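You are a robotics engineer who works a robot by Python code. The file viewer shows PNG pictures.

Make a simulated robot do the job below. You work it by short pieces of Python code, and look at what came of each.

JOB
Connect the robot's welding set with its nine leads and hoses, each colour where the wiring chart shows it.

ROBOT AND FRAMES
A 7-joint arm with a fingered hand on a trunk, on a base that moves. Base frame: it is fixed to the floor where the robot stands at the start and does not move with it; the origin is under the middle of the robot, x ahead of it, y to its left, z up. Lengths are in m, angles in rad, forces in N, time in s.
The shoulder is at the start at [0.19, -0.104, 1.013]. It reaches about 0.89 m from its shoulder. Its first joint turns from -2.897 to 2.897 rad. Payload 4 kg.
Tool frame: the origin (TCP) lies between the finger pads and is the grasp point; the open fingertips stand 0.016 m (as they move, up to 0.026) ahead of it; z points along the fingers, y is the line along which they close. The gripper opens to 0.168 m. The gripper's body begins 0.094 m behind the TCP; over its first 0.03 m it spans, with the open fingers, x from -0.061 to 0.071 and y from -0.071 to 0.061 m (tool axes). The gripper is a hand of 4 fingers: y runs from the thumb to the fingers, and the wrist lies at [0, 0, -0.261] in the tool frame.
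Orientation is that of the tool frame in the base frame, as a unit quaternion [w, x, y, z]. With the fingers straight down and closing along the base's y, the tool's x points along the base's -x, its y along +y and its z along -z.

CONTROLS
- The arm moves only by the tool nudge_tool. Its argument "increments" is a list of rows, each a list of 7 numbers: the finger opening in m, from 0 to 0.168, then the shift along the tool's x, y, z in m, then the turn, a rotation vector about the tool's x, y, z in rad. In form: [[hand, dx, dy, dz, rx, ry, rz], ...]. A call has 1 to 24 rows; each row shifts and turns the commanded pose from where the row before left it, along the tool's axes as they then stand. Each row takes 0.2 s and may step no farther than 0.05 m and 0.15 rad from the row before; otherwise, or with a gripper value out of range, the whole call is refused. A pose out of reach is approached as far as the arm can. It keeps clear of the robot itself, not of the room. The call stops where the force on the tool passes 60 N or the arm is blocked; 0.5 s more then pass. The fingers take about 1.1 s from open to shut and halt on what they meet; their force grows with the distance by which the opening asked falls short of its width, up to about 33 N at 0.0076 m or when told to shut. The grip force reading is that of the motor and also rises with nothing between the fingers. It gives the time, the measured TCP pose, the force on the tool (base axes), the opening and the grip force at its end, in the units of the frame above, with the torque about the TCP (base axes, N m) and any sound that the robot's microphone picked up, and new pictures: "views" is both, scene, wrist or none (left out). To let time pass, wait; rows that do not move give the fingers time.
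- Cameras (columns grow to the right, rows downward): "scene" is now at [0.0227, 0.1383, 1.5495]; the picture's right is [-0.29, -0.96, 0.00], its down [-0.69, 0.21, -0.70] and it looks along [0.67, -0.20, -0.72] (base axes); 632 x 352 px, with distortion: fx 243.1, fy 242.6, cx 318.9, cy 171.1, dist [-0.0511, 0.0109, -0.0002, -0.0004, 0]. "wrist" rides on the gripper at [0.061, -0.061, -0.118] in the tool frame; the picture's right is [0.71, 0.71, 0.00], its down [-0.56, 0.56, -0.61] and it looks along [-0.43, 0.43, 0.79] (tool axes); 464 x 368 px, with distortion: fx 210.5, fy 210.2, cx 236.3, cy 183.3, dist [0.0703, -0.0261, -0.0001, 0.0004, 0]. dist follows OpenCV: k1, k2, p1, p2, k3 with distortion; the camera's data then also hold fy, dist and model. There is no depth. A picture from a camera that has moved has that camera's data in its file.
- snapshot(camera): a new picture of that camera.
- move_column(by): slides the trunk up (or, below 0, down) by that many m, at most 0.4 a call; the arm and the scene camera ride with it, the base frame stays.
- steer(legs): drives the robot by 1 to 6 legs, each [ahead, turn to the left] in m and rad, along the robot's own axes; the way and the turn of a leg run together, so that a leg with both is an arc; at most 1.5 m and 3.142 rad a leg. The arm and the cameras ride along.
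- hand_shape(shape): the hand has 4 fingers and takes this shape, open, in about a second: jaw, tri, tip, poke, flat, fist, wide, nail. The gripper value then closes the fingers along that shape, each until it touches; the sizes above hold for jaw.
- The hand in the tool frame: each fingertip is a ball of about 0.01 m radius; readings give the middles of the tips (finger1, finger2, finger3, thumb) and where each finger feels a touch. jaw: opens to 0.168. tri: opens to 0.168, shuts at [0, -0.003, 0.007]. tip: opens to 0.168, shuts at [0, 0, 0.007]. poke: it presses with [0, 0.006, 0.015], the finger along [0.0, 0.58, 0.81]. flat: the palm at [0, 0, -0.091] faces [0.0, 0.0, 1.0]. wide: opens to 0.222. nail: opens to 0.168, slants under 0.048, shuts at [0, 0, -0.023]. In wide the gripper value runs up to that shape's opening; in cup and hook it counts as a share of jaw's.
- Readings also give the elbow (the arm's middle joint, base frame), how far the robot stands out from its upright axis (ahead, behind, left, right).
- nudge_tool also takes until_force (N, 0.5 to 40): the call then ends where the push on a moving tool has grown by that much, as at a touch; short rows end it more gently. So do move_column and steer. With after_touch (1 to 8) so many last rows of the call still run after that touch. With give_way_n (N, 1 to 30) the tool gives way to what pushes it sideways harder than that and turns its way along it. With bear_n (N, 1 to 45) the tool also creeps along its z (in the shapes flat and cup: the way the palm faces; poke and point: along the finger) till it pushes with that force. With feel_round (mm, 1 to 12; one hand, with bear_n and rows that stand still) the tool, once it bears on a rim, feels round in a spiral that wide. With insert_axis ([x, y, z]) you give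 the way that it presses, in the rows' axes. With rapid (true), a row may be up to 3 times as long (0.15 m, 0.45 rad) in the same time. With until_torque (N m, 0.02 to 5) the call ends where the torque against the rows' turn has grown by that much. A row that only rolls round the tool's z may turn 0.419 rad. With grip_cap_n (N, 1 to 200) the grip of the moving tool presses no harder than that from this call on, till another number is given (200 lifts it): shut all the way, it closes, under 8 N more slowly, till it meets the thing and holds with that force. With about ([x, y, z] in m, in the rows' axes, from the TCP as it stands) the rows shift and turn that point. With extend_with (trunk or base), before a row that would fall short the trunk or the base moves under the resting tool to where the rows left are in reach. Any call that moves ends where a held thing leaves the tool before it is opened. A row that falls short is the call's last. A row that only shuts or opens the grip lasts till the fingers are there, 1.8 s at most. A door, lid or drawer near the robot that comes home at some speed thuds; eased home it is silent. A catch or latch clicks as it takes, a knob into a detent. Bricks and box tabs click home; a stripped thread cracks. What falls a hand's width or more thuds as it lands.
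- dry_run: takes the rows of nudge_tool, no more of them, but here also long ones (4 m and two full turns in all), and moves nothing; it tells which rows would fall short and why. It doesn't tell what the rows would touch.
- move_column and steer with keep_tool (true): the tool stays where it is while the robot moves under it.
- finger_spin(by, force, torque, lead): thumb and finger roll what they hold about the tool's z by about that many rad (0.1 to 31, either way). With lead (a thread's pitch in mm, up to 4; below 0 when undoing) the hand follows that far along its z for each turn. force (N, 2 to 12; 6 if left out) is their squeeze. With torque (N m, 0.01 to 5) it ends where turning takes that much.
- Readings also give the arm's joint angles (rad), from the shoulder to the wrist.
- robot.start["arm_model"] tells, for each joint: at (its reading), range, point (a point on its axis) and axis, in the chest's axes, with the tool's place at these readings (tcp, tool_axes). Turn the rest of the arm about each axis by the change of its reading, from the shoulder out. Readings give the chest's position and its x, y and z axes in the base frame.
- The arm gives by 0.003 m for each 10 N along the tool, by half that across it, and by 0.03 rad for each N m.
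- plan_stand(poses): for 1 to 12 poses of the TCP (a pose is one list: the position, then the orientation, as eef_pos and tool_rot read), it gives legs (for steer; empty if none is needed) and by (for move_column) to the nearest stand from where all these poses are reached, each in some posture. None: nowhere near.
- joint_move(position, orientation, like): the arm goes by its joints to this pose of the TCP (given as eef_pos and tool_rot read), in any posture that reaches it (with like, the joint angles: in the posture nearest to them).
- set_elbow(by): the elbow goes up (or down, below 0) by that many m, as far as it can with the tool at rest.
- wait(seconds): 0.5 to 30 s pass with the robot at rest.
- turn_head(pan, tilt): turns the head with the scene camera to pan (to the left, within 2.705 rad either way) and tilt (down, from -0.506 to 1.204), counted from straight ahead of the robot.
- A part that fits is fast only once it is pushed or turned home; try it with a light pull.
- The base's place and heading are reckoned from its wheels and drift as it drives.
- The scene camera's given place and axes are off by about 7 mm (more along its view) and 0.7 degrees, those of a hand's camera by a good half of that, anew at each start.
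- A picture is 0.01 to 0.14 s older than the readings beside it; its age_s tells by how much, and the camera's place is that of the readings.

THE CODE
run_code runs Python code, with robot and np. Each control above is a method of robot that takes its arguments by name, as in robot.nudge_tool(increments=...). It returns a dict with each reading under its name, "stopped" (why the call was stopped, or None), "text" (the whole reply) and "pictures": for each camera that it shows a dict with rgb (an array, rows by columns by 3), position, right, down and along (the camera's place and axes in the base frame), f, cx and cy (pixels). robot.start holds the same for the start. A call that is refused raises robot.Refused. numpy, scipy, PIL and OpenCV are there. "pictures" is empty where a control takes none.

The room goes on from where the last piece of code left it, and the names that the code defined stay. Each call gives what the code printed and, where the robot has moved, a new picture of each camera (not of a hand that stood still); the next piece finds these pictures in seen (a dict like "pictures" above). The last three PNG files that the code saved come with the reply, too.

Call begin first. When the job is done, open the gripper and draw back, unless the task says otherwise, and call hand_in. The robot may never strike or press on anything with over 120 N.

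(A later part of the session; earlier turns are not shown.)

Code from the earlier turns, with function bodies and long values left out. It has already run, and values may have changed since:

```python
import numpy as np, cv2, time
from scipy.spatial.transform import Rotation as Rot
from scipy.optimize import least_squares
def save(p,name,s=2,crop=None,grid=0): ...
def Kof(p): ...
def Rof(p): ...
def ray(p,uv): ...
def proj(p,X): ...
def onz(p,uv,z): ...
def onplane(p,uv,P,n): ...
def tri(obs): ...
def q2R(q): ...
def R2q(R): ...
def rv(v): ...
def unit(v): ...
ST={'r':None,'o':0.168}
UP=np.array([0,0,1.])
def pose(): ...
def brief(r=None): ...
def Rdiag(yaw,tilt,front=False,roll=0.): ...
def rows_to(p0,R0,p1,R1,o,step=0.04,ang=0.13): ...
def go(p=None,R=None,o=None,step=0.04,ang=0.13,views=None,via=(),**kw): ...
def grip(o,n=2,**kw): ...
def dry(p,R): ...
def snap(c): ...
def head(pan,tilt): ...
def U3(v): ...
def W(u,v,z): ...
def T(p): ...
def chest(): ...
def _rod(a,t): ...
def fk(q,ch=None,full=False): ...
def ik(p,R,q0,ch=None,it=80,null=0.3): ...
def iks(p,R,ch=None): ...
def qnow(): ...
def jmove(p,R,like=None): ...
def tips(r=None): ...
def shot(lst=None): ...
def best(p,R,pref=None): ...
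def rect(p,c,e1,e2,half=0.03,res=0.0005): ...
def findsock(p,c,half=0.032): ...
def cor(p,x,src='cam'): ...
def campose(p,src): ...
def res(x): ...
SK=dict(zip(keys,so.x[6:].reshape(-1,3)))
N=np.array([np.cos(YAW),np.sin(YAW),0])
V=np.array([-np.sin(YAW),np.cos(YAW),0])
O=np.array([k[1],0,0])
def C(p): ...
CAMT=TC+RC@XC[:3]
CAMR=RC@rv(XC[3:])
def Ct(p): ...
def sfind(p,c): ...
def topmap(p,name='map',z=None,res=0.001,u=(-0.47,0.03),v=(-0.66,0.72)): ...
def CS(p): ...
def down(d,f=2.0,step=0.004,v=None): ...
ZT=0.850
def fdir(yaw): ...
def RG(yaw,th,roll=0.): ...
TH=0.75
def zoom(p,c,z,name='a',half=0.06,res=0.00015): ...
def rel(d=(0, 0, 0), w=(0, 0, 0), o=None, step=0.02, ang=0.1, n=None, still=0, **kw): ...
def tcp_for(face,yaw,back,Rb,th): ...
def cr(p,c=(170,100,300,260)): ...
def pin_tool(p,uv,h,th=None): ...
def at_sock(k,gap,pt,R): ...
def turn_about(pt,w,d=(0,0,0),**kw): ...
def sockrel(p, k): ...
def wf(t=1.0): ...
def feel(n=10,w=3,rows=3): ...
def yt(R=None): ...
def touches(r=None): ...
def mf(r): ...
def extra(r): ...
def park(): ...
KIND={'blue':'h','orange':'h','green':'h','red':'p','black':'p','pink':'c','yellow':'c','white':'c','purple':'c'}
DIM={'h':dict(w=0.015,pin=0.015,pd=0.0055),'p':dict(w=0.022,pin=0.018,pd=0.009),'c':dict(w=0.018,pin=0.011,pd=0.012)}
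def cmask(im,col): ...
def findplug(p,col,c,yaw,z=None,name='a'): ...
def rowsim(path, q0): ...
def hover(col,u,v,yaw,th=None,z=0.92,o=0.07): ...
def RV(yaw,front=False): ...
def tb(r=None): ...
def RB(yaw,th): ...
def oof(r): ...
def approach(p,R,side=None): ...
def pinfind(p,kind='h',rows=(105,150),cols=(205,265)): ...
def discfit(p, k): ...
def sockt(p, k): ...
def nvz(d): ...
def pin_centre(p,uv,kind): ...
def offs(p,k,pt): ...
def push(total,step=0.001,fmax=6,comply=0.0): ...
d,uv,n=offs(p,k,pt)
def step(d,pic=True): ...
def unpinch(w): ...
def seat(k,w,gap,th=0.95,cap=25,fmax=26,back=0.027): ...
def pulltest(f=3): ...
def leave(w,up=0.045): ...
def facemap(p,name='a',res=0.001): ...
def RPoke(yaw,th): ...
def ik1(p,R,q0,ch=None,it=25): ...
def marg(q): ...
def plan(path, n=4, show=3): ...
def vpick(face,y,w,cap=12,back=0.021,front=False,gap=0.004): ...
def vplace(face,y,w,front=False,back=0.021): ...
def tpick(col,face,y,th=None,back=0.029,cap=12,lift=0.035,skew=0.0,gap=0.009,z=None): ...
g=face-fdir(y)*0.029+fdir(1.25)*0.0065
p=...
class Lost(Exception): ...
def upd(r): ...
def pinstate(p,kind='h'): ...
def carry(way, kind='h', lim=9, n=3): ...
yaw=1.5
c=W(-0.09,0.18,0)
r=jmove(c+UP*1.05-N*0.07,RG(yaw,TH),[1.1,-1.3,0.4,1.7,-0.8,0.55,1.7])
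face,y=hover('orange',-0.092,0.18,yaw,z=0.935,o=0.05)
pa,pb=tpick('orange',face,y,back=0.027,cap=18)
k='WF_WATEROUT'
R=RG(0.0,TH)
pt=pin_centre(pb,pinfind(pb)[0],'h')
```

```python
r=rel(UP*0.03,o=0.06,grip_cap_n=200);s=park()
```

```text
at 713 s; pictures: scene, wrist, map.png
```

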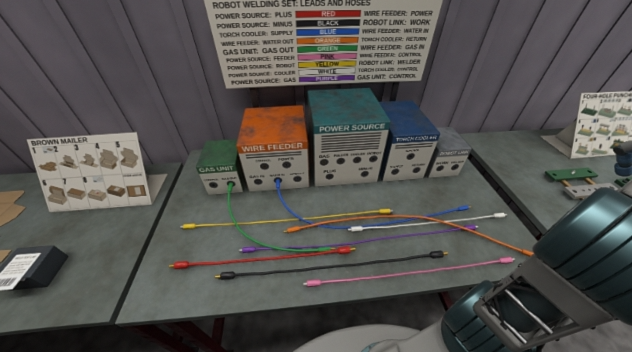

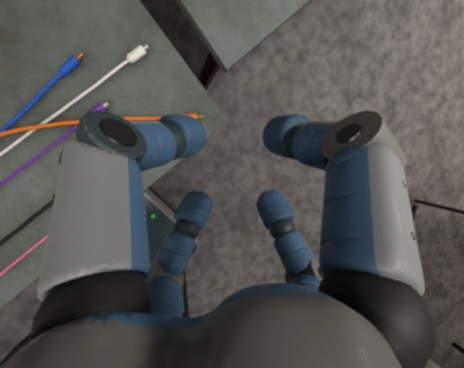

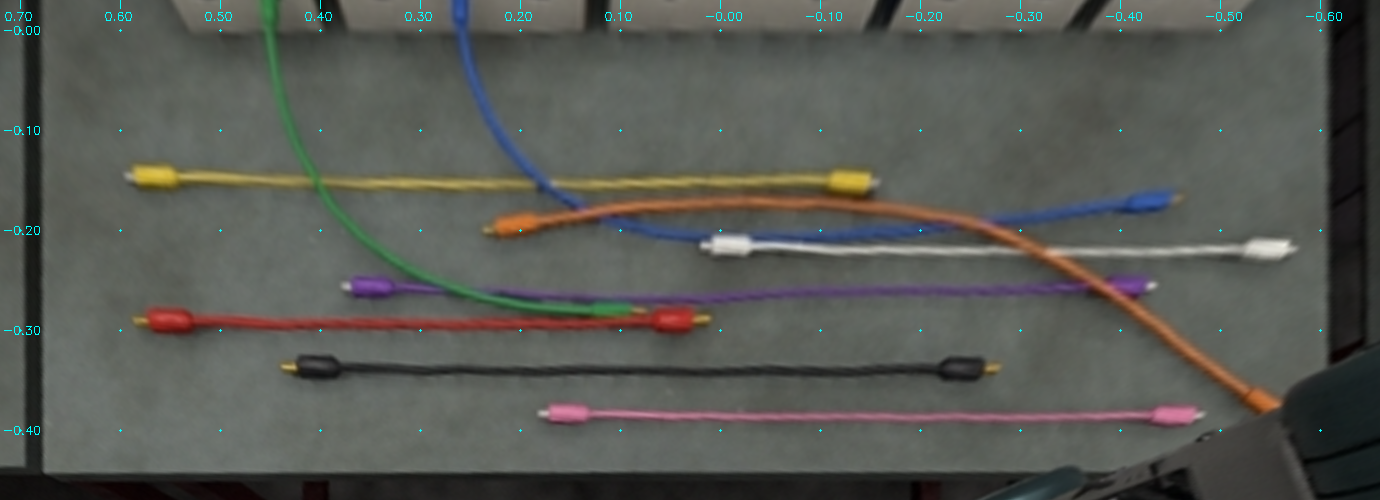

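```python
yaw=1.75;c=W(-0.195,0.205,0)
o=plan([(c+UP*1.05,RV(yaw)),(c+UP*0.87,RV(yaw)),(W(-0.3,0.05,1.1),RV(1.2)),(W(-0.09,0.12,0.87),RV(0.7))])
r=jmove(W(-0.25,-0.1,1.15),RV(0.8),[0.6,-0.5,0,1.6,0,1.5,-1.2])
r=jmove(c+UP*1.05,RV(yaw),o[0][1]);print(qnow())
r=go(c+UP*0.92,RV(yaw),o=0.06);p=shot();face,y=findplug(p,'orange',c,yaw)
vpick(face,y,0.015)
p=shot();save(cr(p),'b',4)
```

```text
plan 0.54 [-1.2   1.16  0.25  1.53  0.    1.36 -2.47] [-1.2   1.34  0.87  1.18  0.    1.09 -1.6 ]
  plan 0.53 [ 0.8  -1.52  0.47  1.21  0.    1.46 -1.79] [ 0.8  -1.24  0.8   1.3   0.    1.04 -1.02]
  plan 0.51 [ 0.6  -1.31  0.33  1.42  0.    1.39 -1.8 ] [ 0.6  -1.01  0.69  1.5   0.    0.95 -1.05]
[-1.103  1.042  0.194  1.607  0.002  1.342 -2.447]
plug [-0.1982  0.2287  0.8575] yaw 1.691 len 0.0493 w 0.0164
  T [-0.1953  0.209   0.8677] F [-0.1087 -0.0905  1.4   ] o 0.0354 gf 0.1 r [0.0272, 0.0274, 0.0277, 0.0267] touch [[0.0271, 0.0023, 0.0178], [-0.0002, 0.0276, 0.0185], None, None] [] stopped in row 9: the force on the tool changed by as much a
  T [-0.1953  0.209   0.8674] F [-0.4256 -0.1519  0.97  ] o 0.0254 gf 12.0 r [0.0209, 0.0202, 0.0202, 0.0189] touch [[0.0163, -0.0043, 0.0062], [-0.0049, 0.0154, 0.0052], [-0.0161, 0.0046, 0.0057], [0.0052, -0.0148, 0.0058]] [] 
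  T [-0.1936  0.2095  0.8973] F [-1.1409 -0.3979 -0.1   ] o 0.0248 gf 12.3 r [0.0209, 0.019, 0.0202, 0.0189] touch [[0.0162, -0.005, 0.0062], [-0.0054, 0.015, 0.0059], [-0.0151, 0.005, 0.0061], [0.0046, -0.0139, 0.0056]] []
at 729 s; pictures: scene, wrist, a.png, b.png
```

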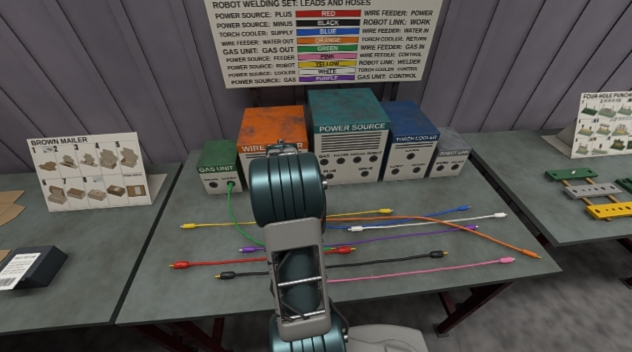

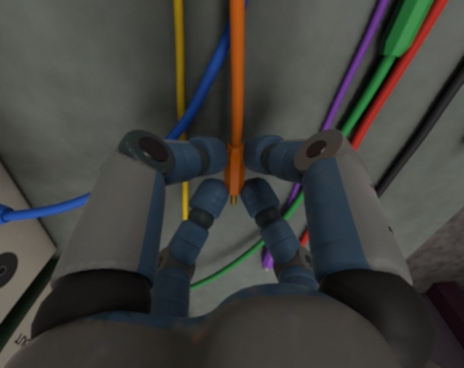

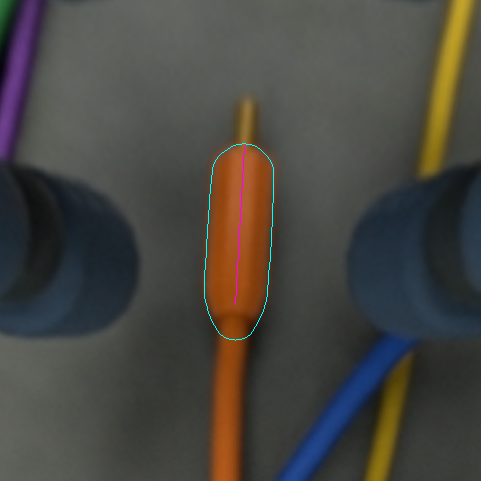

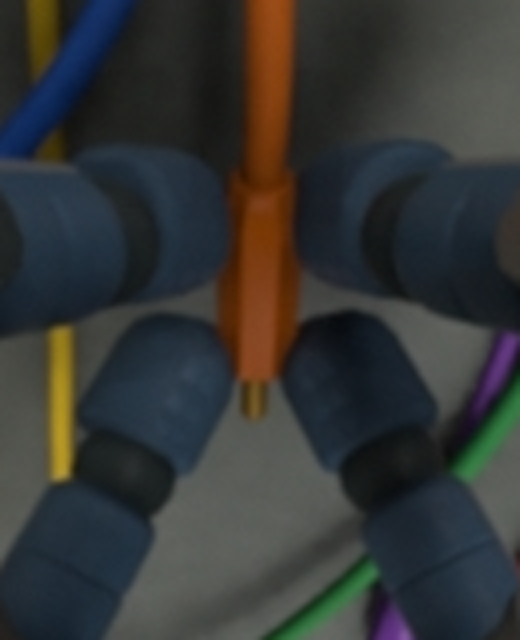

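```python
r=go(W(-0.25,0.22,0.98),RV(1.4),step=0.015,ang=0.05);tb()
r=go(W(-0.17,0.19,0.97),RV(0.6),step=0.015,ang=0.05);tb()
r=go(W(-0.08,0.16,0.93),RV(0.2),step=0.015,ang=0.05);tb()
r=go(W(-0.085,0.15,0.90),RV(0.7),step=0.015,ang=0.05);tb()
r=go(W(-0.085,0.15,0.885),step=0.01,until_force=4);r=down(0.024,2.5,0.002);tb()
r=grip(0.036,2,grip_cap_n=200);r=rel(UP*0.05,o=0.05);p=shot();face,y=findplug(p,'orange',W(-0.085,0.15,0),0.8)
s=park()
```

```text
T [-0.2491  0.2186  0.9811] F [ 0.0723 -0.3079 -0.1   ] o 0.0244 gf 12.1 r [0.0209, 0.019, 0.0202, 0.0189] touch [[0.0162, -0.0052, 0.0061], [-0.004, 0.0144, 0.006], [-0.0155, 0.0046, 0.0063], [0.0045, -0.0151, 0.0062]] [] 
  T [-0.1699  0.1904  0.9716] F [1.1136 0.0991 0.6   ] o 0.0249 gf 12.0 r [0.0193, 0.019, 0.0202, 0.0189] touch [[0.0159, -0.0046, 0.0062], [-0.0046, 0.0141, 0.0062], [-0.0151, 0.004, 0.007], [0.0057, -0.0146, 0.0058]] [] 
  T [-0.0799  0.1599  0.9287] F [ 0.3983 -0.0364  0.7   ] o 0.0248 gf 12.2 r [0.0193, 0.019, 0.0202, 0.0189] touch [[0.0158, -0.0051, 0.0061], [-0.0051, 0.015, 0.0068], [-0.0149, 0.0043, 0.0069], [0.0044, -0.0148, 0.0056]] [] 
  T [-0.0855  0.1497  0.901 ] F [0.6066 0.045  0.    ] o 0.0252 gf 12.0 r [0.0193, 0.0186, 0.0202, 0.0189] touch [[0.0165, -0.0058, 0.0051], [-0.0046, 0.0141, 0.0065], [-0.0151, 0.0043, 0.0057], [0.0046, -0.0149, 0.0056]] [] 
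  T [-0.0856  0.1494  0.8665] F [0.1    1.0954 0.2   ] o 0.0252 gf 12.1 r [0.0193, 0.0186, 0.0202, 0.0189] touch [[0.0161, -0.0046, 0.005], [-0.0059, 0.0139, 0.0062], [-0.0151, 0.0037, 0.006], [0.005, -0.0147, 0.0051]] [] stopped in row 11: the force on the tool changed by as much 
plug [-0.0867  0.1933  0.8575] yaw 1.69 len 0.0161 w 0.0125
at 754 s; pictures: scene, wrist, a.png, map.png
```

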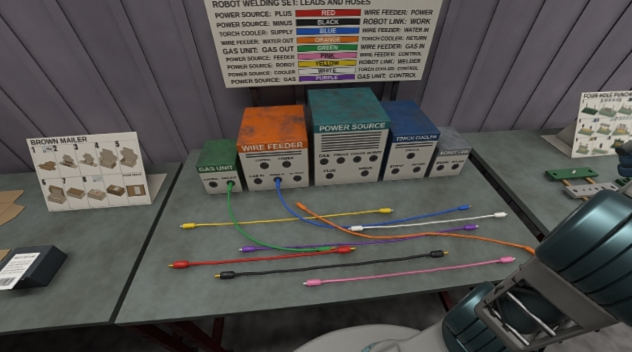

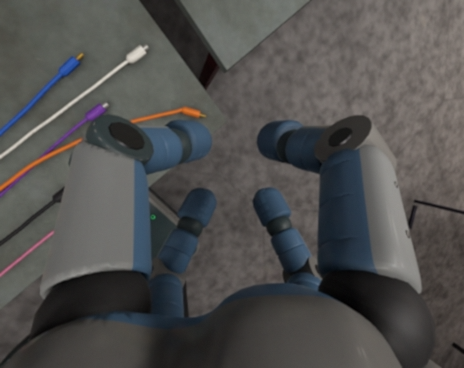

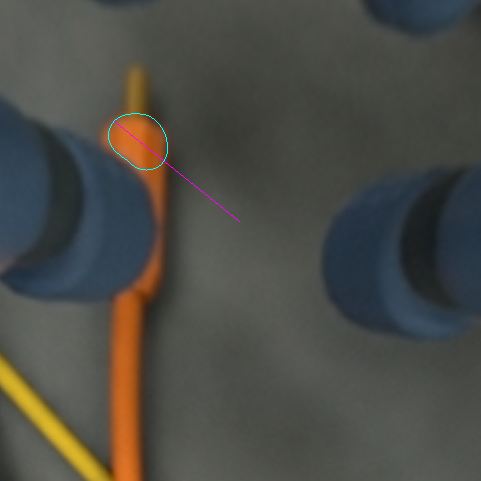

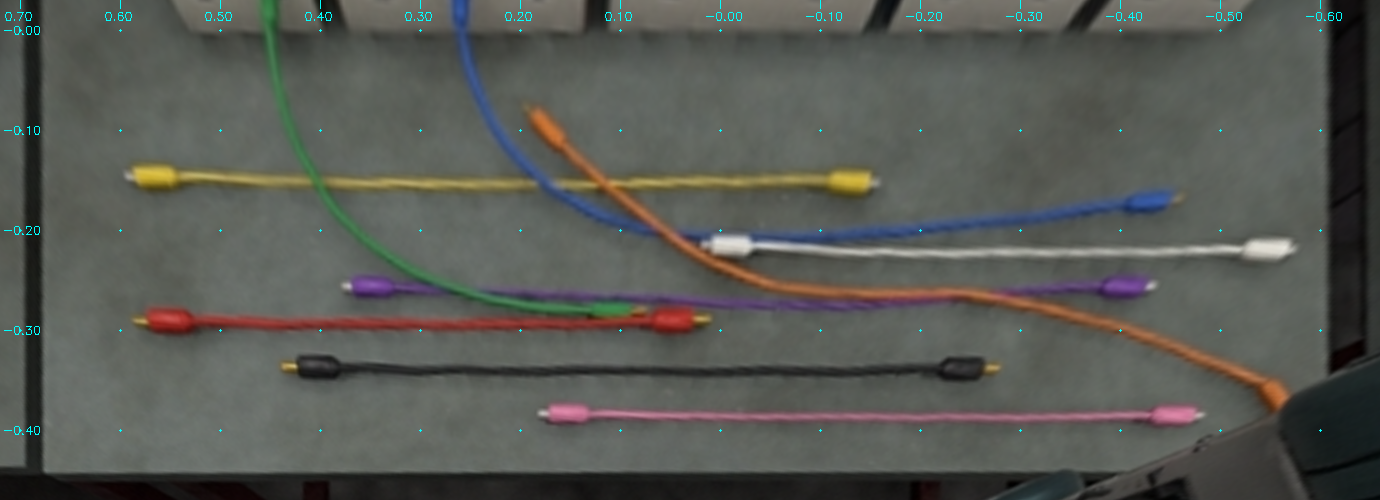

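```python
yaw=0.78;c=W(-0.098,0.172,0)
o=plan([(c+UP*1.02-N*0.05,RG(yaw,TH)),(c+UP*0.88,RG(yaw,TH)),(W(-0.03,0.18,0.92),RG(0,TH)),(W(-0.03,0.18,0.91),RG(0,0.95))])
r=jmove(W(-0.25,-0.2,1.15),RG(0.3,TH),[0.6,-0.3,0,1.8,-0.4,0.8,1.8])
r=jmove(c+UP*1.05-N*0.07,RG(yaw,TH),o[0][1]);print(qnow())
face,y=hover('orange',-0.098,0.172,yaw,z=0.935,o=0.05)
pa,pb=tpick('orange',face,y,back=0.027,cap=8,lift=0.008)
k='WF_WATEROUT';R=RG(0.0,TH)
pt=pin_centre(pb,pinfind(pb)[0],'h');print(T(O+RG(0,TH)@pt),pinfind(pb))
p=carry([(W(-0.085,0.175,0.887),RG(0.4,TH)),(W(-0.07,0.18,0.887),RG(0.0,TH))])
save(p,'a',4,crop=(160,70,310,240),grid=10)
```

```text
plan 0.48 [-1.2   1.81  0.24  1.96 -0.89  0.54  1.63] [-1.2   1.22  0.54  2.09  0.01 -0.43  2.36]
  plan 0.38 [-1.4   1.98  0.35  1.79 -0.89  0.56  1.69] [-1.4   1.45  0.62  1.93 -0.02 -0.36  2.34]
  plan 0.35 [-1.    1.62  0.12  2.11 -0.88  0.52  1.59] [-1.    0.96  0.47  2.22  0.06 -0.5   2.43]
[-0.644  1.304 -0.215  2.32  -0.965  0.607  1.693]
plug [-0.0851  0.1877  0.8575] yaw 0.767 len 0.0473 w 0.0168
plug [-0.085   0.1865  0.8575] yaw 0.762 len 0.0473 w 0.0166
  T [-0.099   0.1721  0.8813] F [-0.3711  0.3351  1.4   ] o 0.0428 gf 0.0 r [0.0295, 0.0299, 0.0295, 0.0294] touch [None, [-0.0056, 0.0309, 0.0172], [-0.0304, 0.0056, 0.0176], None] [] stopped in row 7: the force on the tool changed by as much a
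  T [-0.1002  0.1719  0.8776] F [0.8058 0.0268 2.6   ] o 0.0295 gf 0.2 r [0.0238, 0.0235, 0.023, 0.024] touch [None, [-0.0051, 0.0223, 0.0174], [-0.0224, 0.0056, 0.0152], None] [] stopped in row 7: the force on the tool changed by as much a
  T [-0.0988  0.1727  0.8768] F [0.0299 0.1077 1.4   ] o 0.0001 gf 6.2 r [0.0108, 0.0204, 0.0196, 0.0069] touch [None, [-0.0053, 0.016, 0.0064], [-0.0163, 0.0058, 0.0076], None] [] 
  T [-0.0988  0.1724  0.8851] F [0.3442 0.4706 0.2   ] o 0.0001 gf 6.0 r [0.0108, 0.0204, 0.0196, 0.0069] touch [None, [-0.0056, 0.0164, 0.0069], [-0.0163, 0.0057, 0.0069], None] [] 
h -0.019300000000000095
[ 0.0354 -0.0009 -0.0193] (array([235.1767, 137.25  ]), np.float64(0.08171791443850271))
   at [-0.0932  0.1719  0.8872] 0.58 pin [234.8 137.5] r [0.0204, 0.0196] [-0.3 -0.2 -0. ] q7 1.511
   at [-0.0829  0.1775  0.8858] 0.4 pin [234.  137.5] r [0.0204, 0.0196] [-0.3 -0.3 -0.2] q7 1.747
   at [-0.0786  0.1762  0.8862] 0.2 pin [233.  137.5] r [0.0208, 0.0196] [ 0.1 -0.1  0.2] q7 2.073
   at [-0.0695  0.1816  0.8877] 0.01 pin [232.3 137.8] r [0.0198, 0.0196] [-0.  -0.2 -0.1] q7 2.4
at 781 s; pictures: scene, wrist, b.png, a.png
```

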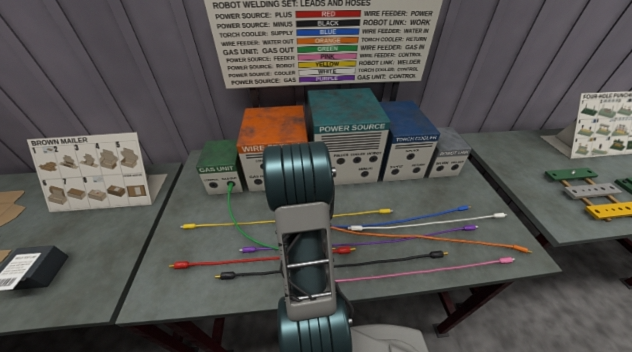

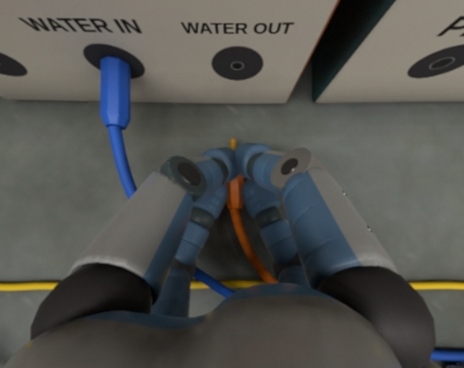

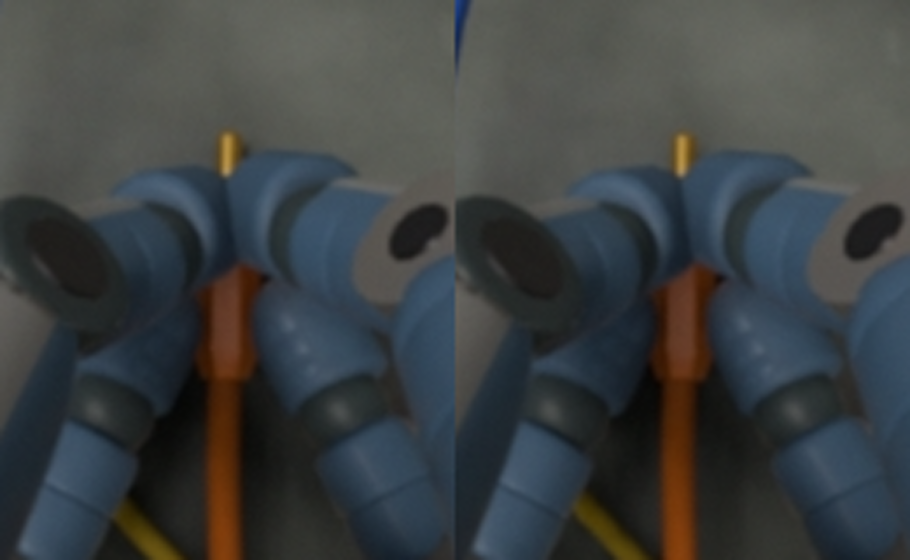

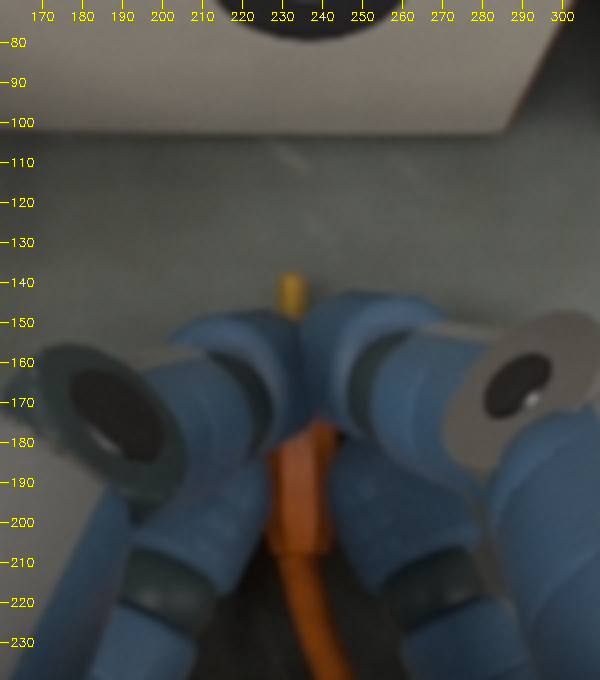

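```python
lib8=r'''
def pinfind(p,kind='h',rows=(105,150),cols=(205,265)):
    im=p['rgb'][rows[0]:rows[1]+12,cols[0]:cols[1]].astype(float)
    im=cv2.resize(im,None,fx=4,fy=4,interpolation=cv2.INTER_CUBIC)
    Rr,G,Bb=im[...,0],im[...,1],im[...,2]
    m=((Rr-Bb>40)&(G-Bb>22)&(Rr>G)&(G>0.62*Rr)).astype(np.uint8)
    n,lab,st,ce=cv2.connectedComponentsWithStats(m)
    if n<2: return None
    j=1+np.argmin(np.linalg.norm(ce[1:]-[(235-cols[0])*4,(142-rows[0])*4],axis=1)-0.02*np.minimum(st[1:,4],1500))
    Y,X=np.nonzero(lab==j);ys=np.arange(Y.min()+7,Y.max()-8)
    if len(ys)<8: return None
    xs=[X[Y==y].mean() for y in ys];k=np.polyfit(ys,xs,1)
    x0=int(round(np.polyval(k,Y.min()+8)));y0=Y.min()
    pr=(Rr+0.5*G-1.2*Bb)[:,max(0,x0-5):x0+6].mean(1);a=max(0,y0-12)
    lo=pr[a:a+4].mean();hi=pr[y0+8:y0+16].mean();seg=pr[a:y0+12]-(lo+hi)/2;i=np.nonzero((seg[:-1]<0)&(seg[1:]>=0))[0]
    ye=a+i[-1]-seg[i[-1]]/(seg[i[-1]+1]-seg[i[-1]]) if len(i) else y0
    return np.array([(np.polyval(k,ye+8)+.5)/4-.5+cols[0],(ye+.5)/4-.5+rows[0]]),-k[0]
def discfit(p,k,pin=None,pw=6):
    pc=C(p);c=SK[k].copy();R0=0.0152
    f=findsock(pc,c,0.026)
    if f: c=onplane(pc,f[0],SK[k],N)
    ring=proj(pc,c+1.3*R0*np.array([V*np.cos(a)+UP*np.sin(a) for a in np.linspace(0,6.28,24)]))
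    x0,y0=np.floor(ring.min(0)-[2,3]).astype(int);x1,y1=np.ceil(ring.max(0)+[2,3]).astype(int)
    if x0<0 or y0<0 or x1>463 or y1>367: return None
    X,Y=np.meshgrid(np.arange(x0,x1+1),np.arange(y0,y1+1));uv=np.c_[X.ravel(),Y.ravel()].astype(float)
    n=cv2.undistortPoints(uv[:,None],Kof(p),np.array(p['dist'],float))[:,0];d=np.c_[n,np.ones(len(n))]@Rof(pc).T
    P=pc['position']+d*(((c-pc['position'])@N)/(d@N))[:,None]-c
    A=(P@V).reshape(X.shape);Z=P[:,2].reshape(X.shape)
    rgb=p['rgb'][y0:y1+1,x0:x1+1].astype(float);gr=rgb.mean(2);sm=cv2.GaussianBlur(rgb,(0,0),0.8)
    bad=(sm[...,2]-sm[...,0]>7)|(sm.max(2)-sm.min(2)>0.33*sm.max(2)+4)
    bad=cv2.dilate(bad.astype(np.uint8),np.ones((3,3),np.uint8))>0
    if pin is not None: bad|=(abs(X-pin[0])<pw)&(Y>pin[1]-2)
    def sd(x):
        rr=np.hypot(A-x[0],Z-x[1]);gy,gx=np.gradient(rr);return (rr-R0)/np.maximum(np.hypot(gx,gy),1e-4)
    def fit(x,band):
        m=(~bad)&(abs(sd(x))<band)
        def res(x):
            t=1/(1+np.exp(-np.clip(sd(x)/0.45,-20,20)));return (x[2]+(x[3]+x[4]*Z/R0+x[5]*A/R0-x[2])*t-gr)[m]
        so=least_squares(res,x,loss='cauchy',f_scale=5,x_scale=[.001,.001,10,10,10,10]);return so,m
    x=np.array([0,0,np.percentile(gr,10),np.percentile(gr,80),0,0])
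    so,m=fit(x,3.5);so,m=fit(so.x,2.5);x=so.x
    ok=int((abs(so.fun)<6).sum())
    if x[3]-x[2]<20 or ok<0.6*m.sum(): return None
    return c+V*x[0]+UP*x[1],ok
def sockt(p,k,pin=None,pw=6):
    pc=C(p);d=discfit(p,k,pin,pw)
    if d is None or d[1]<60: X=SK[k];uv=proj(pc,X);n=0
    else:
        uv=proj(pc,d[0]);n=d[1];X=onz(pc,uv,SK[k][2])
    return CAMT+CAMR@Rof(pc).T@(X-pc['position']),uv,n
def look(k,kind):
    p=shot();f=pinfind(p,kind)
    if f is None: raise Lost('no pin seen')
    pt=pin_centre(p,f[0],kind);s,uv,n=sockt(p,k,f[0],DIM[kind]['pd']*700+2.5)
    d=p['Rt']@(s-pt);return p,f,pt,d,uv,n
def contact_off(p,k,pinuv,uv,kind):
    # offset of the hole from the pin's axis in the panel plane, with the pin at the panel
    pc=C(p);a=onplane(pc,pinuv,SK[k],N)-UP*DIM[kind]['pd']/2*ST.get('edge',0.85);return onplane(pc,uv,SK[k],N)-a
def align(k,kind,dyaw=0.):
    R=RG(dyaw,ST['th'])
    p,f,pt,d,uv,n=look(k,kind);print(' far',nvz(d),n,np.round(f[0],1))
    rel(d-N*0.005-UP*0.0005,step=0.005,still=3,until_force=4)
    r=rel(still=3);ST['F0']=mf(r)
    p,f,pt,d,uv,n=look(k,kind);print(' near',nvz(d),n,np.round(f[0],1),ST['F0'])
    rel(V*(d@V)+UP*(d[2]-0.0005)*0.5+N*(d@N-0.002),still=3)
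def poke(k,kind,tries=5,fc=2.5,deep=0.0045):
    for t in range(tries):
        moved=0
        for i in range(9):
            r=rel(N*0.001,n=1,still=2);moved+=0.001;F=mf(r)-ST['F0']
            if F[0]<-fc or moved>deep+0.0025: break
        p,f,pt,d,uv,n=look(k,kind) if t or True else None
        if t==0: ST['pt0']=ST.get('ptnear',pt)
        e=contact_off(p,k,f[0],uv,kind);depth=-(p['Rt']@(sockt(p,k,f[0])[0]-ST['pt']))@N
        print('  try',t,'moved',round(moved,4),'F',np.round(F,1),'depth',round(depth,4),'off',np.round(nvz(e)[1:]*1000,2),'pin-hole',np.round(f[0]-uv,2),n)
        if F[0]>=-fc or depth>0.003: return True
        rel(-N*0.003,still=1)
        dz=np.clip(e[2],-0.002,0.002);dv=np.clip(e@V,-0.002,0.002)
        if abs(dz)<0.0005 and abs(dv)<0.0004: dz=(-0.0009,0.0009)[t%2]*(1+t//2*0.5)
        rel(V*dv+UP*dz,still=2)
    return False
'''
open('lib8.py','w').write(lib8);exec(lib8)
r=go(at_sock(k,0.02,pt,R),R,step=0.01);tb()
align(k,'h');p,f,ST['pt'],d,uv,n=look(k,'h');print(nvz(d))
ok=poke(k,'h');print(ok)
p=shot();save(p,'a',6,crop=(180,100,290,210),grid=10)
```

```text
T [-0.0554  0.1822  0.9254] F [ 0.3169  0.1719 -0.2   ] o 0.0001 gf 6.8 r [0.0108, 0.0198, 0.0196, 0.007] touch [None, [-0.0063, 0.0157, 0.0068], [-0.0156, 0.0056, 0.0089], None] [] 
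Traceback (most recent call last):
  File "code80", line 85, in <module>
    align(k,'h');p,f,ST['pt'],d,uv,n=look(k,'h');print(nvz(d))
    ~~~~~^^^^^^^
Lost: no pin seen
at 783 s; pictures: scene, wrist
```

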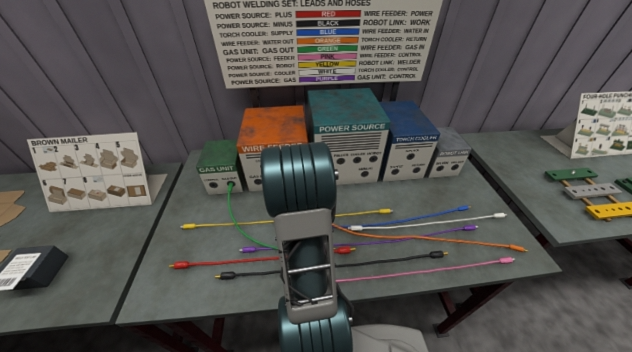

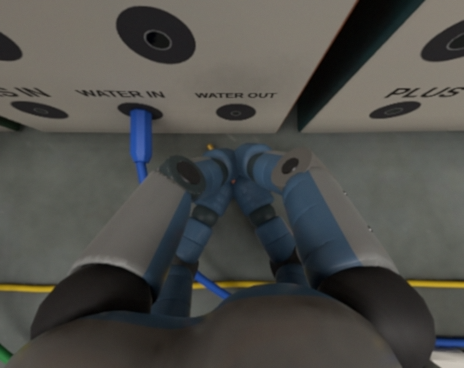

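```python
r=upd(robot.wait(seconds=0.5));tb()
r=rel(UP*0.03-N*0.02,o=0.06,grip_cap_n=200);p=shot();save(p,'a',3,crop=(110,60,360,300))
```

```text
T [-0.0554  0.1823  0.9255] F [ 0.1494 -0.0136 -0.01  ] o 0.0021 gf 0.0 r [0.0108, 0.0117, 0.0149, 0.0073] touch [None, None, None, None] []
at 785 s; pictures: scene, wrist, a.png
```

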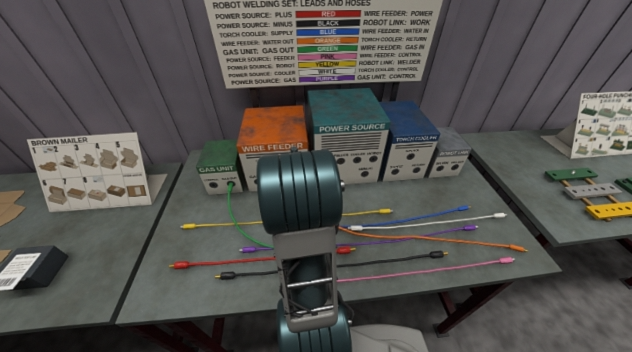

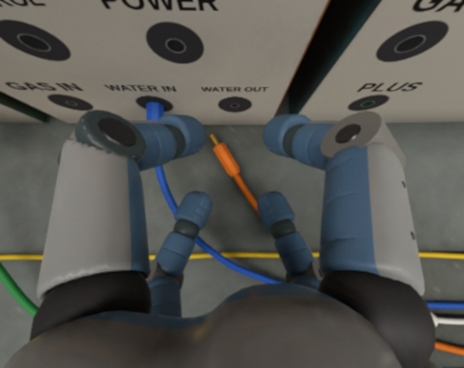

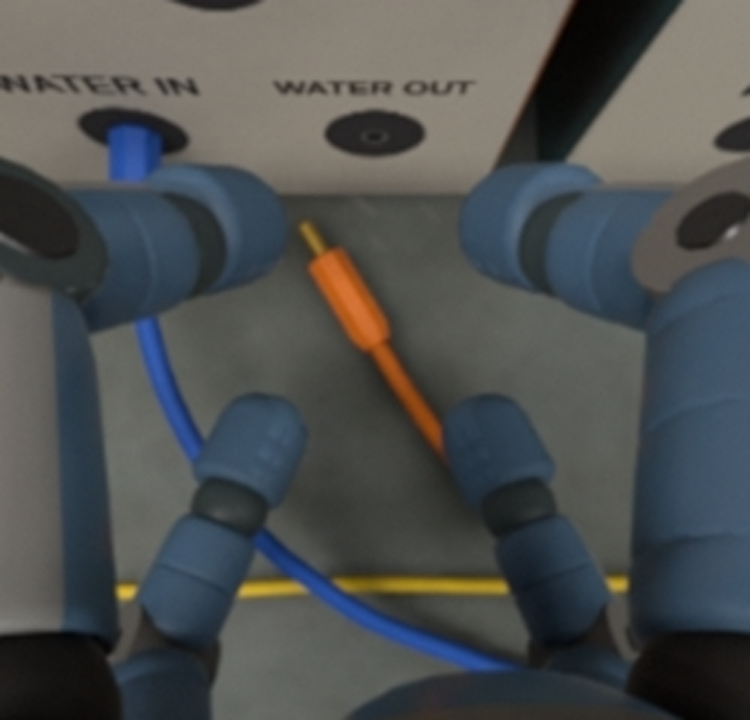

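```python
_cm=cmask
def cmask(im,col):
    m=_cm(im,col)
    if col=='orange':
        f=im.astype(float);m&=(f[...,1]<0.60*f[...,0]).astype(np.uint8)
    return m
face,y=findplug(p,'orange',W(-0.045,0.19,0),0.55)
print(qnow())
```

```text
plug [-0.0249  0.1992  0.8575] yaw 0.532 len 0.0455 w 0.0153
[-1.042  1.009  0.208  2.225  0.047 -0.042  2.402]
at 785 s; pictures: a.png
```

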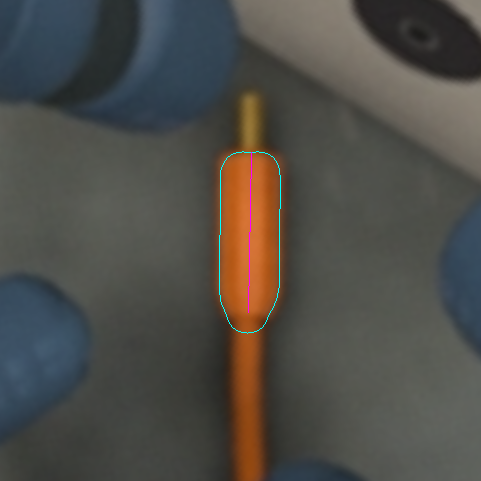

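```python
def npick(col,face,y,th=None,fwd=0.026,cap=30,dz=0.0015,skew=0.0,gap=0.003,z=None):
    th=th or TH;w=DIM[KIND[col]]['w'];rc=(w/2+0.0077)*2**.5;z=z or ZT+w/2
    f=fdir(y);fh=fdir(y+skew);g=face-f*(fwd+0.003)+fh*0.003;g[2]=0
    r0=rc+gap;z0=z-w/2+0.011+r0*.707*np.sin(th)+0.006*np.cos(th)
    go(g+UP*(z0+0.05)-fh*0.02,RG(y+skew,th),o=oof(r0+0.004))
    go(g+UP*(z0+0.024),step=0.008,until_force=4)
    p=shot();fy=findplug(p,col,face-f*0.02,y,z=z,name=None)
    if fy and np.linalg.norm((fy[0]-face)[:2])<0.005:
        d=fy[0]-f*(fwd+0.003)+fh*0.003-(C(p)['position']-Rof(C(p))@CAMR.T@CAMT);d[2]=0
    else: d=np.zeros(3)
    rel(d-UP*0.01,o=oof(r0),step=0.008,until_force=4)
    down(0.022,3,0.002);tb()
    rel(UP*dz)
    grip(0.0,4,grip_cap_n=cap);tb()
    ST['h']=z-pose()[0][2];ST['th']=th
    return shot()
pa=npick('orange',face,y,skew=-0.06);save(cr(pa),'b',4)
```

```text
plug [-0.0248  0.2001  0.8575] yaw 0.527 len 0.0458 w 0.0153
  T [-0.0467  0.1859  0.8772] F [-1.1314  0.8062  0.8   ] o 0.03 gf 0.0 r [0.0246, 0.0241, 0.0241, 0.0231] touch [None, [-0.0055, 0.025, 0.0183], [-0.0241, 0.0066, 0.0172], None] [] stopped in row 9: the force on the tool changed by as much a
  T [-0.0475  0.1857  0.8782] F [-0.3079 -0.1828 -0.12  ] o 0.0074 gf 29.6 r [0.008, 0.0154, 0.0156, 0.008] touch [None, [-0.0058, 0.0146, 0.0086], [-0.0136, 0.0052, 0.011], None] []
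at 799 s; pictures: scene, wrist, b.png
```

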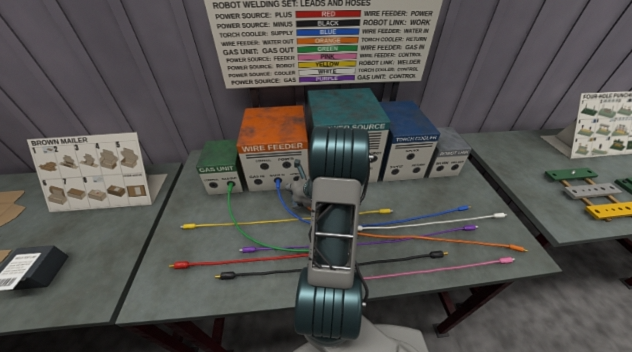

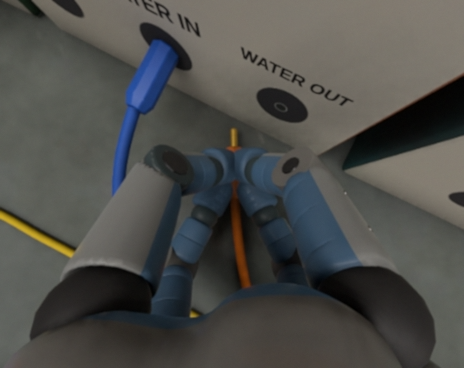

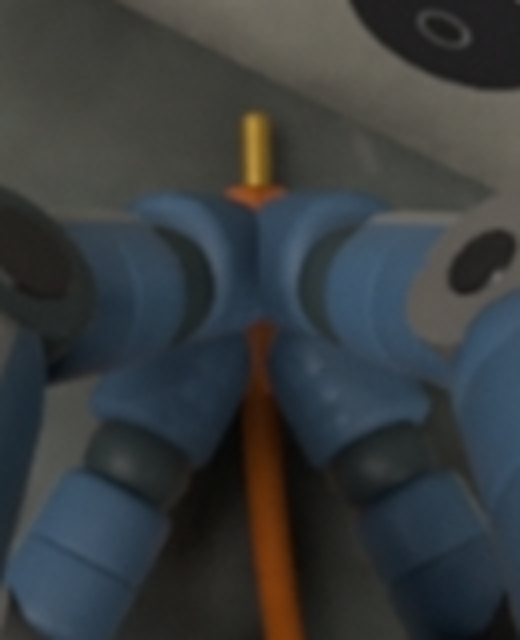

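```python
def watch(tag=''):
    p=shot();f=pinfind(p);r=ST['r']
    print('  ',tag,T(r['eef_pos']),'pin',None if f is None else np.round(f[0],1),'r',[round(float(np.hypot(*x[:2])),4) for x in r['fingertips'][1:3]],touches(r)[1:3],r['gripper_force'])
    return p
r=grip(0.0,1,grip_cap_n=16);watch()
r=rel(UP*0.008-N*0.006,step=0.004);watch()
p=carry([(W(-0.06,0.182,0.887),RG(0.02,TH))],lim=7)
for z in (0.897,0.907,0.917,0.925):
    r=go(W(-0.06,0.181,z),step=0.005);p=watch()
    if np.linalg.norm(pinfind(p)[0]-pinfind(pa)[0])>7: break
p=watch();save(cr(p),'a',4)
```

```text
[-0.0475  0.1857  0.8782] pin [234.1 128.1] r [0.0154, 0.0153] [[-0.0047, 0.014, 0.0084], [-0.0137, 0.0054, 0.0094]] 16.4
    [-0.0524  0.1856  0.8871] pin [234.3 127.9] r [0.0154, 0.0153] [[-0.0051, 0.0137, 0.008], [-0.014, 0.0045, 0.0089]] 16.1
   at [-0.0577  0.184   0.8871] 0.26 pin [234.1 127.8] r [0.0154, 0.0153] [-0.  -0.2 -0.2] q7 2.04
   at [-0.0588  0.1816  0.887 ] 0.02 pin [233.8 127.7] r [0.0154, 0.0153] [-0.3 -0.5  0.2] q7 2.388
    [-0.0606  0.1822  0.8973] pin [233.7 127.7] r [0.0154, 0.0153] [[-0.0062, 0.0149, 0.009], [-0.0138, 0.005, 0.0099]] 15.8
    [-0.0612  0.181   0.9067] pin [233.7 127.6] r [0.0154, 0.0153] [[-0.0059, 0.0143, 0.0096], [-0.0139, 0.005, 0.0099]] 16.2
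    [-0.0596  0.1819  0.9174] pin [233.6 127.9] r [0.0154, 0.0153] [[-0.006, 0.0141, 0.0084], [-0.0137, 0.0046, 0.01]] 15.2
    [-0.0599  0.1803  0.9249] pin [233.6 127.9] r [0.0154, 0.0153] [[-0.0056, 0.0139, 0.0086], [-0.0142, 0.005, 0.0097]] 16.4
    [-0.06    0.1803  0.9248] pin [233.6 127.9] r [0.0154, 0.0153] [[-0.006, 0.014, 0.0088], [-0.0144, 0.0045, 0.0099]] 15.3
at 814 s; pictures: scene, wrist, a.png
```

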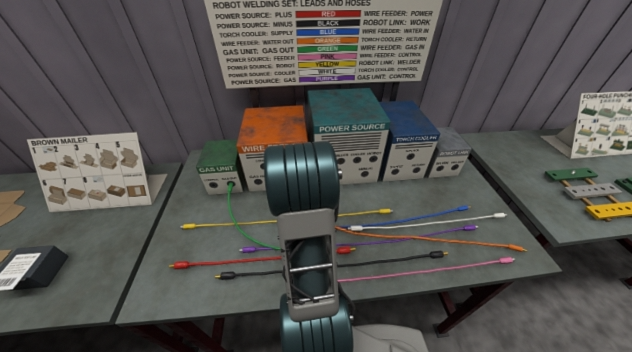

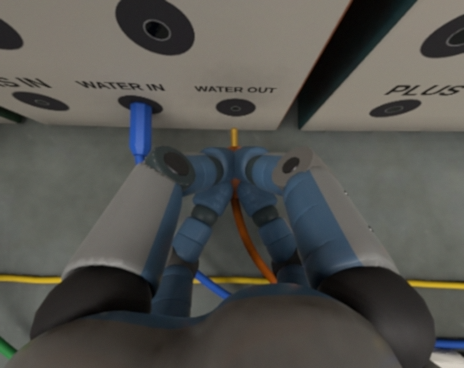

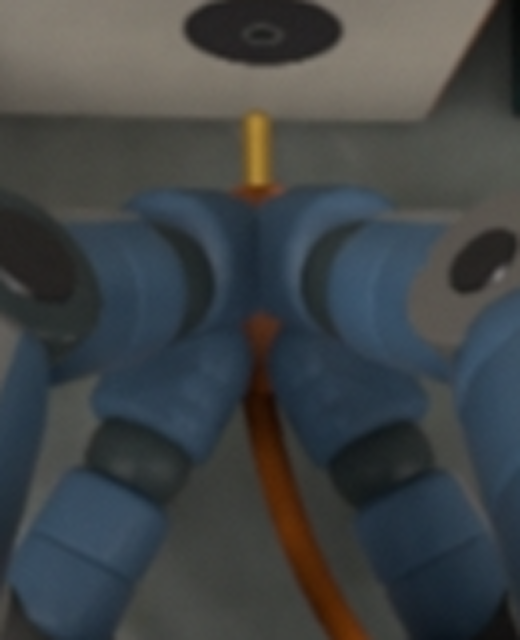

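```python
align(k,'h');p,f,ST['pt'],d,uv,n=look(k,'h');print(nvz(d))
ok=poke(k,'h');print(ok)
p=shot();save(p,'a',6,crop=(180,100,290,210),grid=10)
```

```text
far [ 0.0165 -0.0011  0.0023] 384 [233.7 127.9]
 near [0.0049 0.0002 0.0007] 334 [233.6 127.6] [ 0.1927 -0.3088 -0.4   ]
[ 0.0017 -0.0006  0.0008]
  try 0 moved 0.004 F [-2.9 -0.   0.2] depth 0.0004 off [ 0.41 -0.64] pin-hole [ 0.51 -1.3 ] 338
  try 1 moved 0.003 F [-2.9 -0.3  0. ] depth 0.0006 off [-0.68  0.01] pin-hole [-0.87 -1.04] 332
  try 2 moved 0.007 F [-3.   0.3 -0.9] depth 0.0046 off [0.05 0.34] pin-hole [ 0.06 -0.83] 363
True
at 833 s; pictures: scene, wrist, a.png
```

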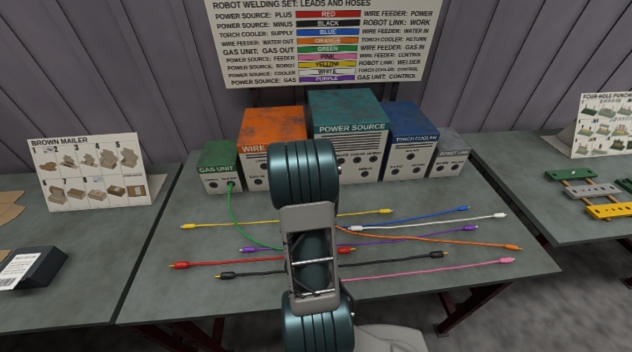

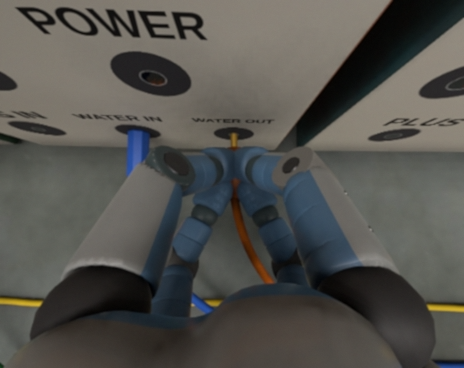

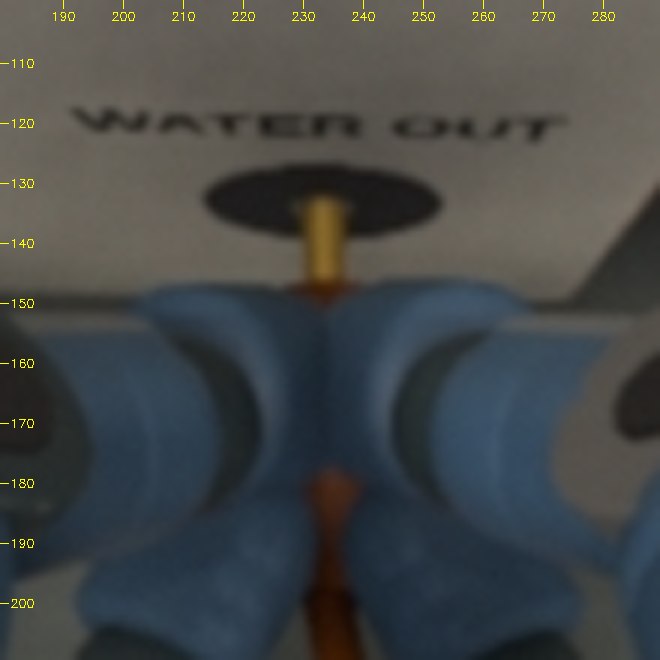

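```python
ST['edge']=0.72
def depth_now(k):
    p=shot();return -(p['Rt']@(sockt(p,k,np.array([234,120]),11)[0]-ST['pt']))@N
def finish(k,kind,fpre=9):
    D=DIM[kind];d0=depth_now(k)
    r=push(0.014,step=0.0015,fmax=fpre,comply=1.0);snapd=bool(extra(r))
    dep=depth_now(k);print(' depth',round(dep,4));tb()
    if dep<0.006 and not snapd: print('too shallow');return False
    ST['guard']=False
    unpinch(D['w'])
    gap=float(np.clip(D['pin']-dep,0,0.009))
    pa,pb=seat(k,D['w'],gap)
    ST['guard']=True
    save(np.hstack([cr(pa,(170,90,300,240)),cr(pb,(170,90,300,240))]),'a',3.5)
    return True
finish(k,'h')
```

```text
[-0.0375  0.1791  0.9245] [-4.5 -0.  -0.4] o 0.0059 15.9 [] 
    [-0.035   0.1785  0.9256] [-3.9 -0.4 -0.1] o 0.0059 16.1 [] 
    [-0.0327  0.1782  0.9249] [-3.4 -0.2 -0.5] o 0.0059 16.2 [] 
    [-0.0329  0.1795  0.9261] [-5.8 -0.4 -0.4] o 0.0059 15.9 [] 
    [-0.0326  0.1792  0.9259] [-6.6  0.8 -0.1] o 0.0059 16.4 [] 
    [-0.0311  0.1798  0.9258] [-8.6  0.1  0.2] o 0.0059 15.6 [] 
    [-0.0306  0.1794  0.925 ] [-9.8  0.3  0.6] o 0.0059 15.9 [] 
 depth 0.0125
  T [-0.0306  0.1794  0.925 ] F [-9.6058  0.0437 -0.43  ] o 0.0059 gf 15.8 r [0.0086, 0.0154, 0.0152, 0.0078] touch [None, [-0.0059, 0.0135, 0.01], [-0.0144, 0.0045, 0.0099], None] [] 
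adj [ 0.0041  0.0003 -0.0073] 219
  T [-0.0336  0.1789  0.9085] F [-0.0552  0.0552  0.01  ] o 0.0406 gf 0.0 r [0.0301, 0.0296, 0.0301, 0.0303] touch [None, None, None, None] [] 
  T [-0.0345  0.1789  0.9099] F [0.5822 0.218  1.15  ] o 0.015 gf 24.6 r [0.0138, 0.0169, 0.0154, 0.0143] touch [[0.0085, -0.0008, 0.0084], [-0.0014, 0.0109, 0.0032], [-0.0093, 0.0006, 0.0035], [0.0, -0.009, 0.0078]] [] 
    [-0.0344  0.179   0.91  ] [-2.   0.1  2.9] o 0.015 24.7 [] 
    [-0.0342  0.179   0.91  ] [-5.5  0.3  3.7] o 0.0151 25.2 [] 
    [-0.0324  0.1806  0.9102] [-9.7  0.   2.6] o 0.0156 24.6 [] 
    [-0.0321  0.1806  0.9102] [-12.    0.1   2.9] o 0.0157 25.2 [] 
    [-0.0312  0.1804  0.9111] [-15.2  -0.6   2.7] o 0.0157 25.1 [] 
    [-0.0285  0.1803  0.9103] [-12.5   0.6   2.2] o 0.0159 24.9 ['heard: snap'] 
    [-0.0285  0.1803  0.9102] [-14.2   0.7   2.9] o 0.0159 24.8 [] 
  T [-0.0285  0.1803  0.9102] F [-14.183    0.7227   2.67  ] o 0.0159 gf 24.8 r [0.0146, 0.0169, 0.0154, 0.0142] touch [[0.0096, -0.0007, 0.0067], [-0.0004, 0.0113, 0.0022], [-0.0081, 0.0006, 0.0033], [0.0, -0.008, 0.0085]] []
at 857 s; pictures: scene, wrist, a.png
```

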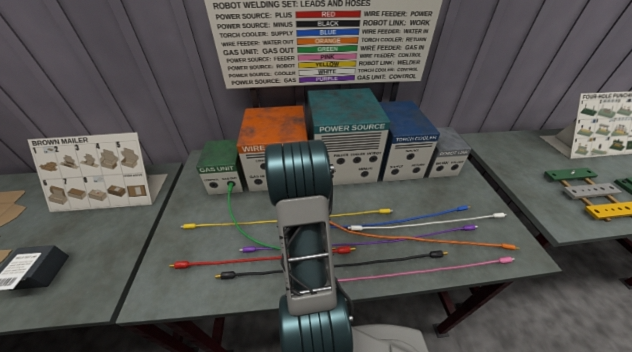

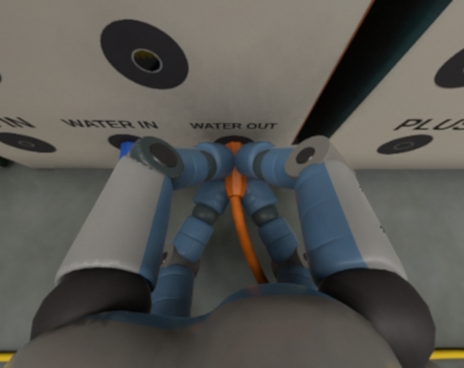

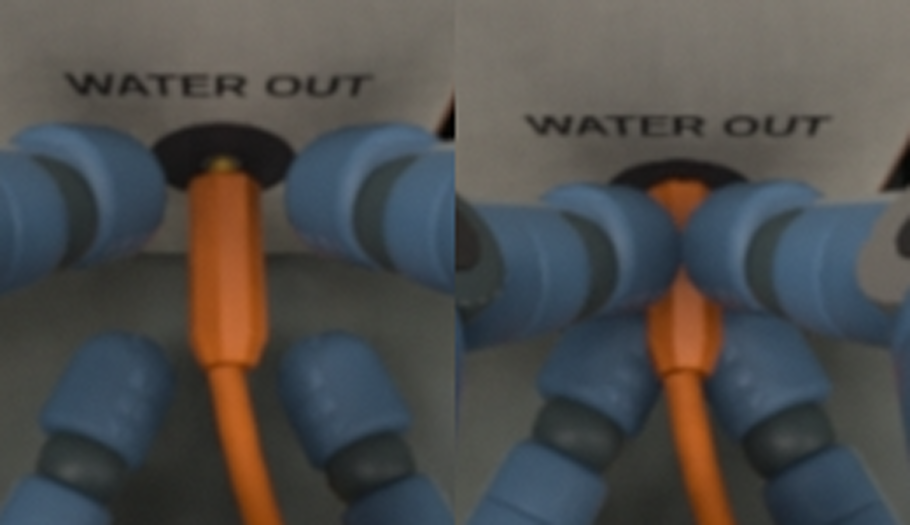

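```python
def done(kind):
    ST['guard']=False
    pulltest();p=leave(DIM[kind]['w']);ST['guard']=True;save(cr(p,(130,60,340,230)),'a',2)
    return park()
s=done('h')
```

```text
pull [-0.0288  0.1804  0.9104] [-4.3  1.5 -0.9] []
   pull [-0.029   0.1806  0.9107] [ 1.3  0.6 -2.4] []
   pull [-0.0291  0.1801  0.9104] [ 3.6  0.4 -0.9] []
  T [-0.0478  0.1799  0.9555] F [-0.0905  0.1087  0.    ] o 0.043 gf 0.1 r [0.0305, 0.03, 0.0289, 0.0314] touch [None, None, None, None] []
at 874 s; pictures: scene, wrist, a.png, map.png
```

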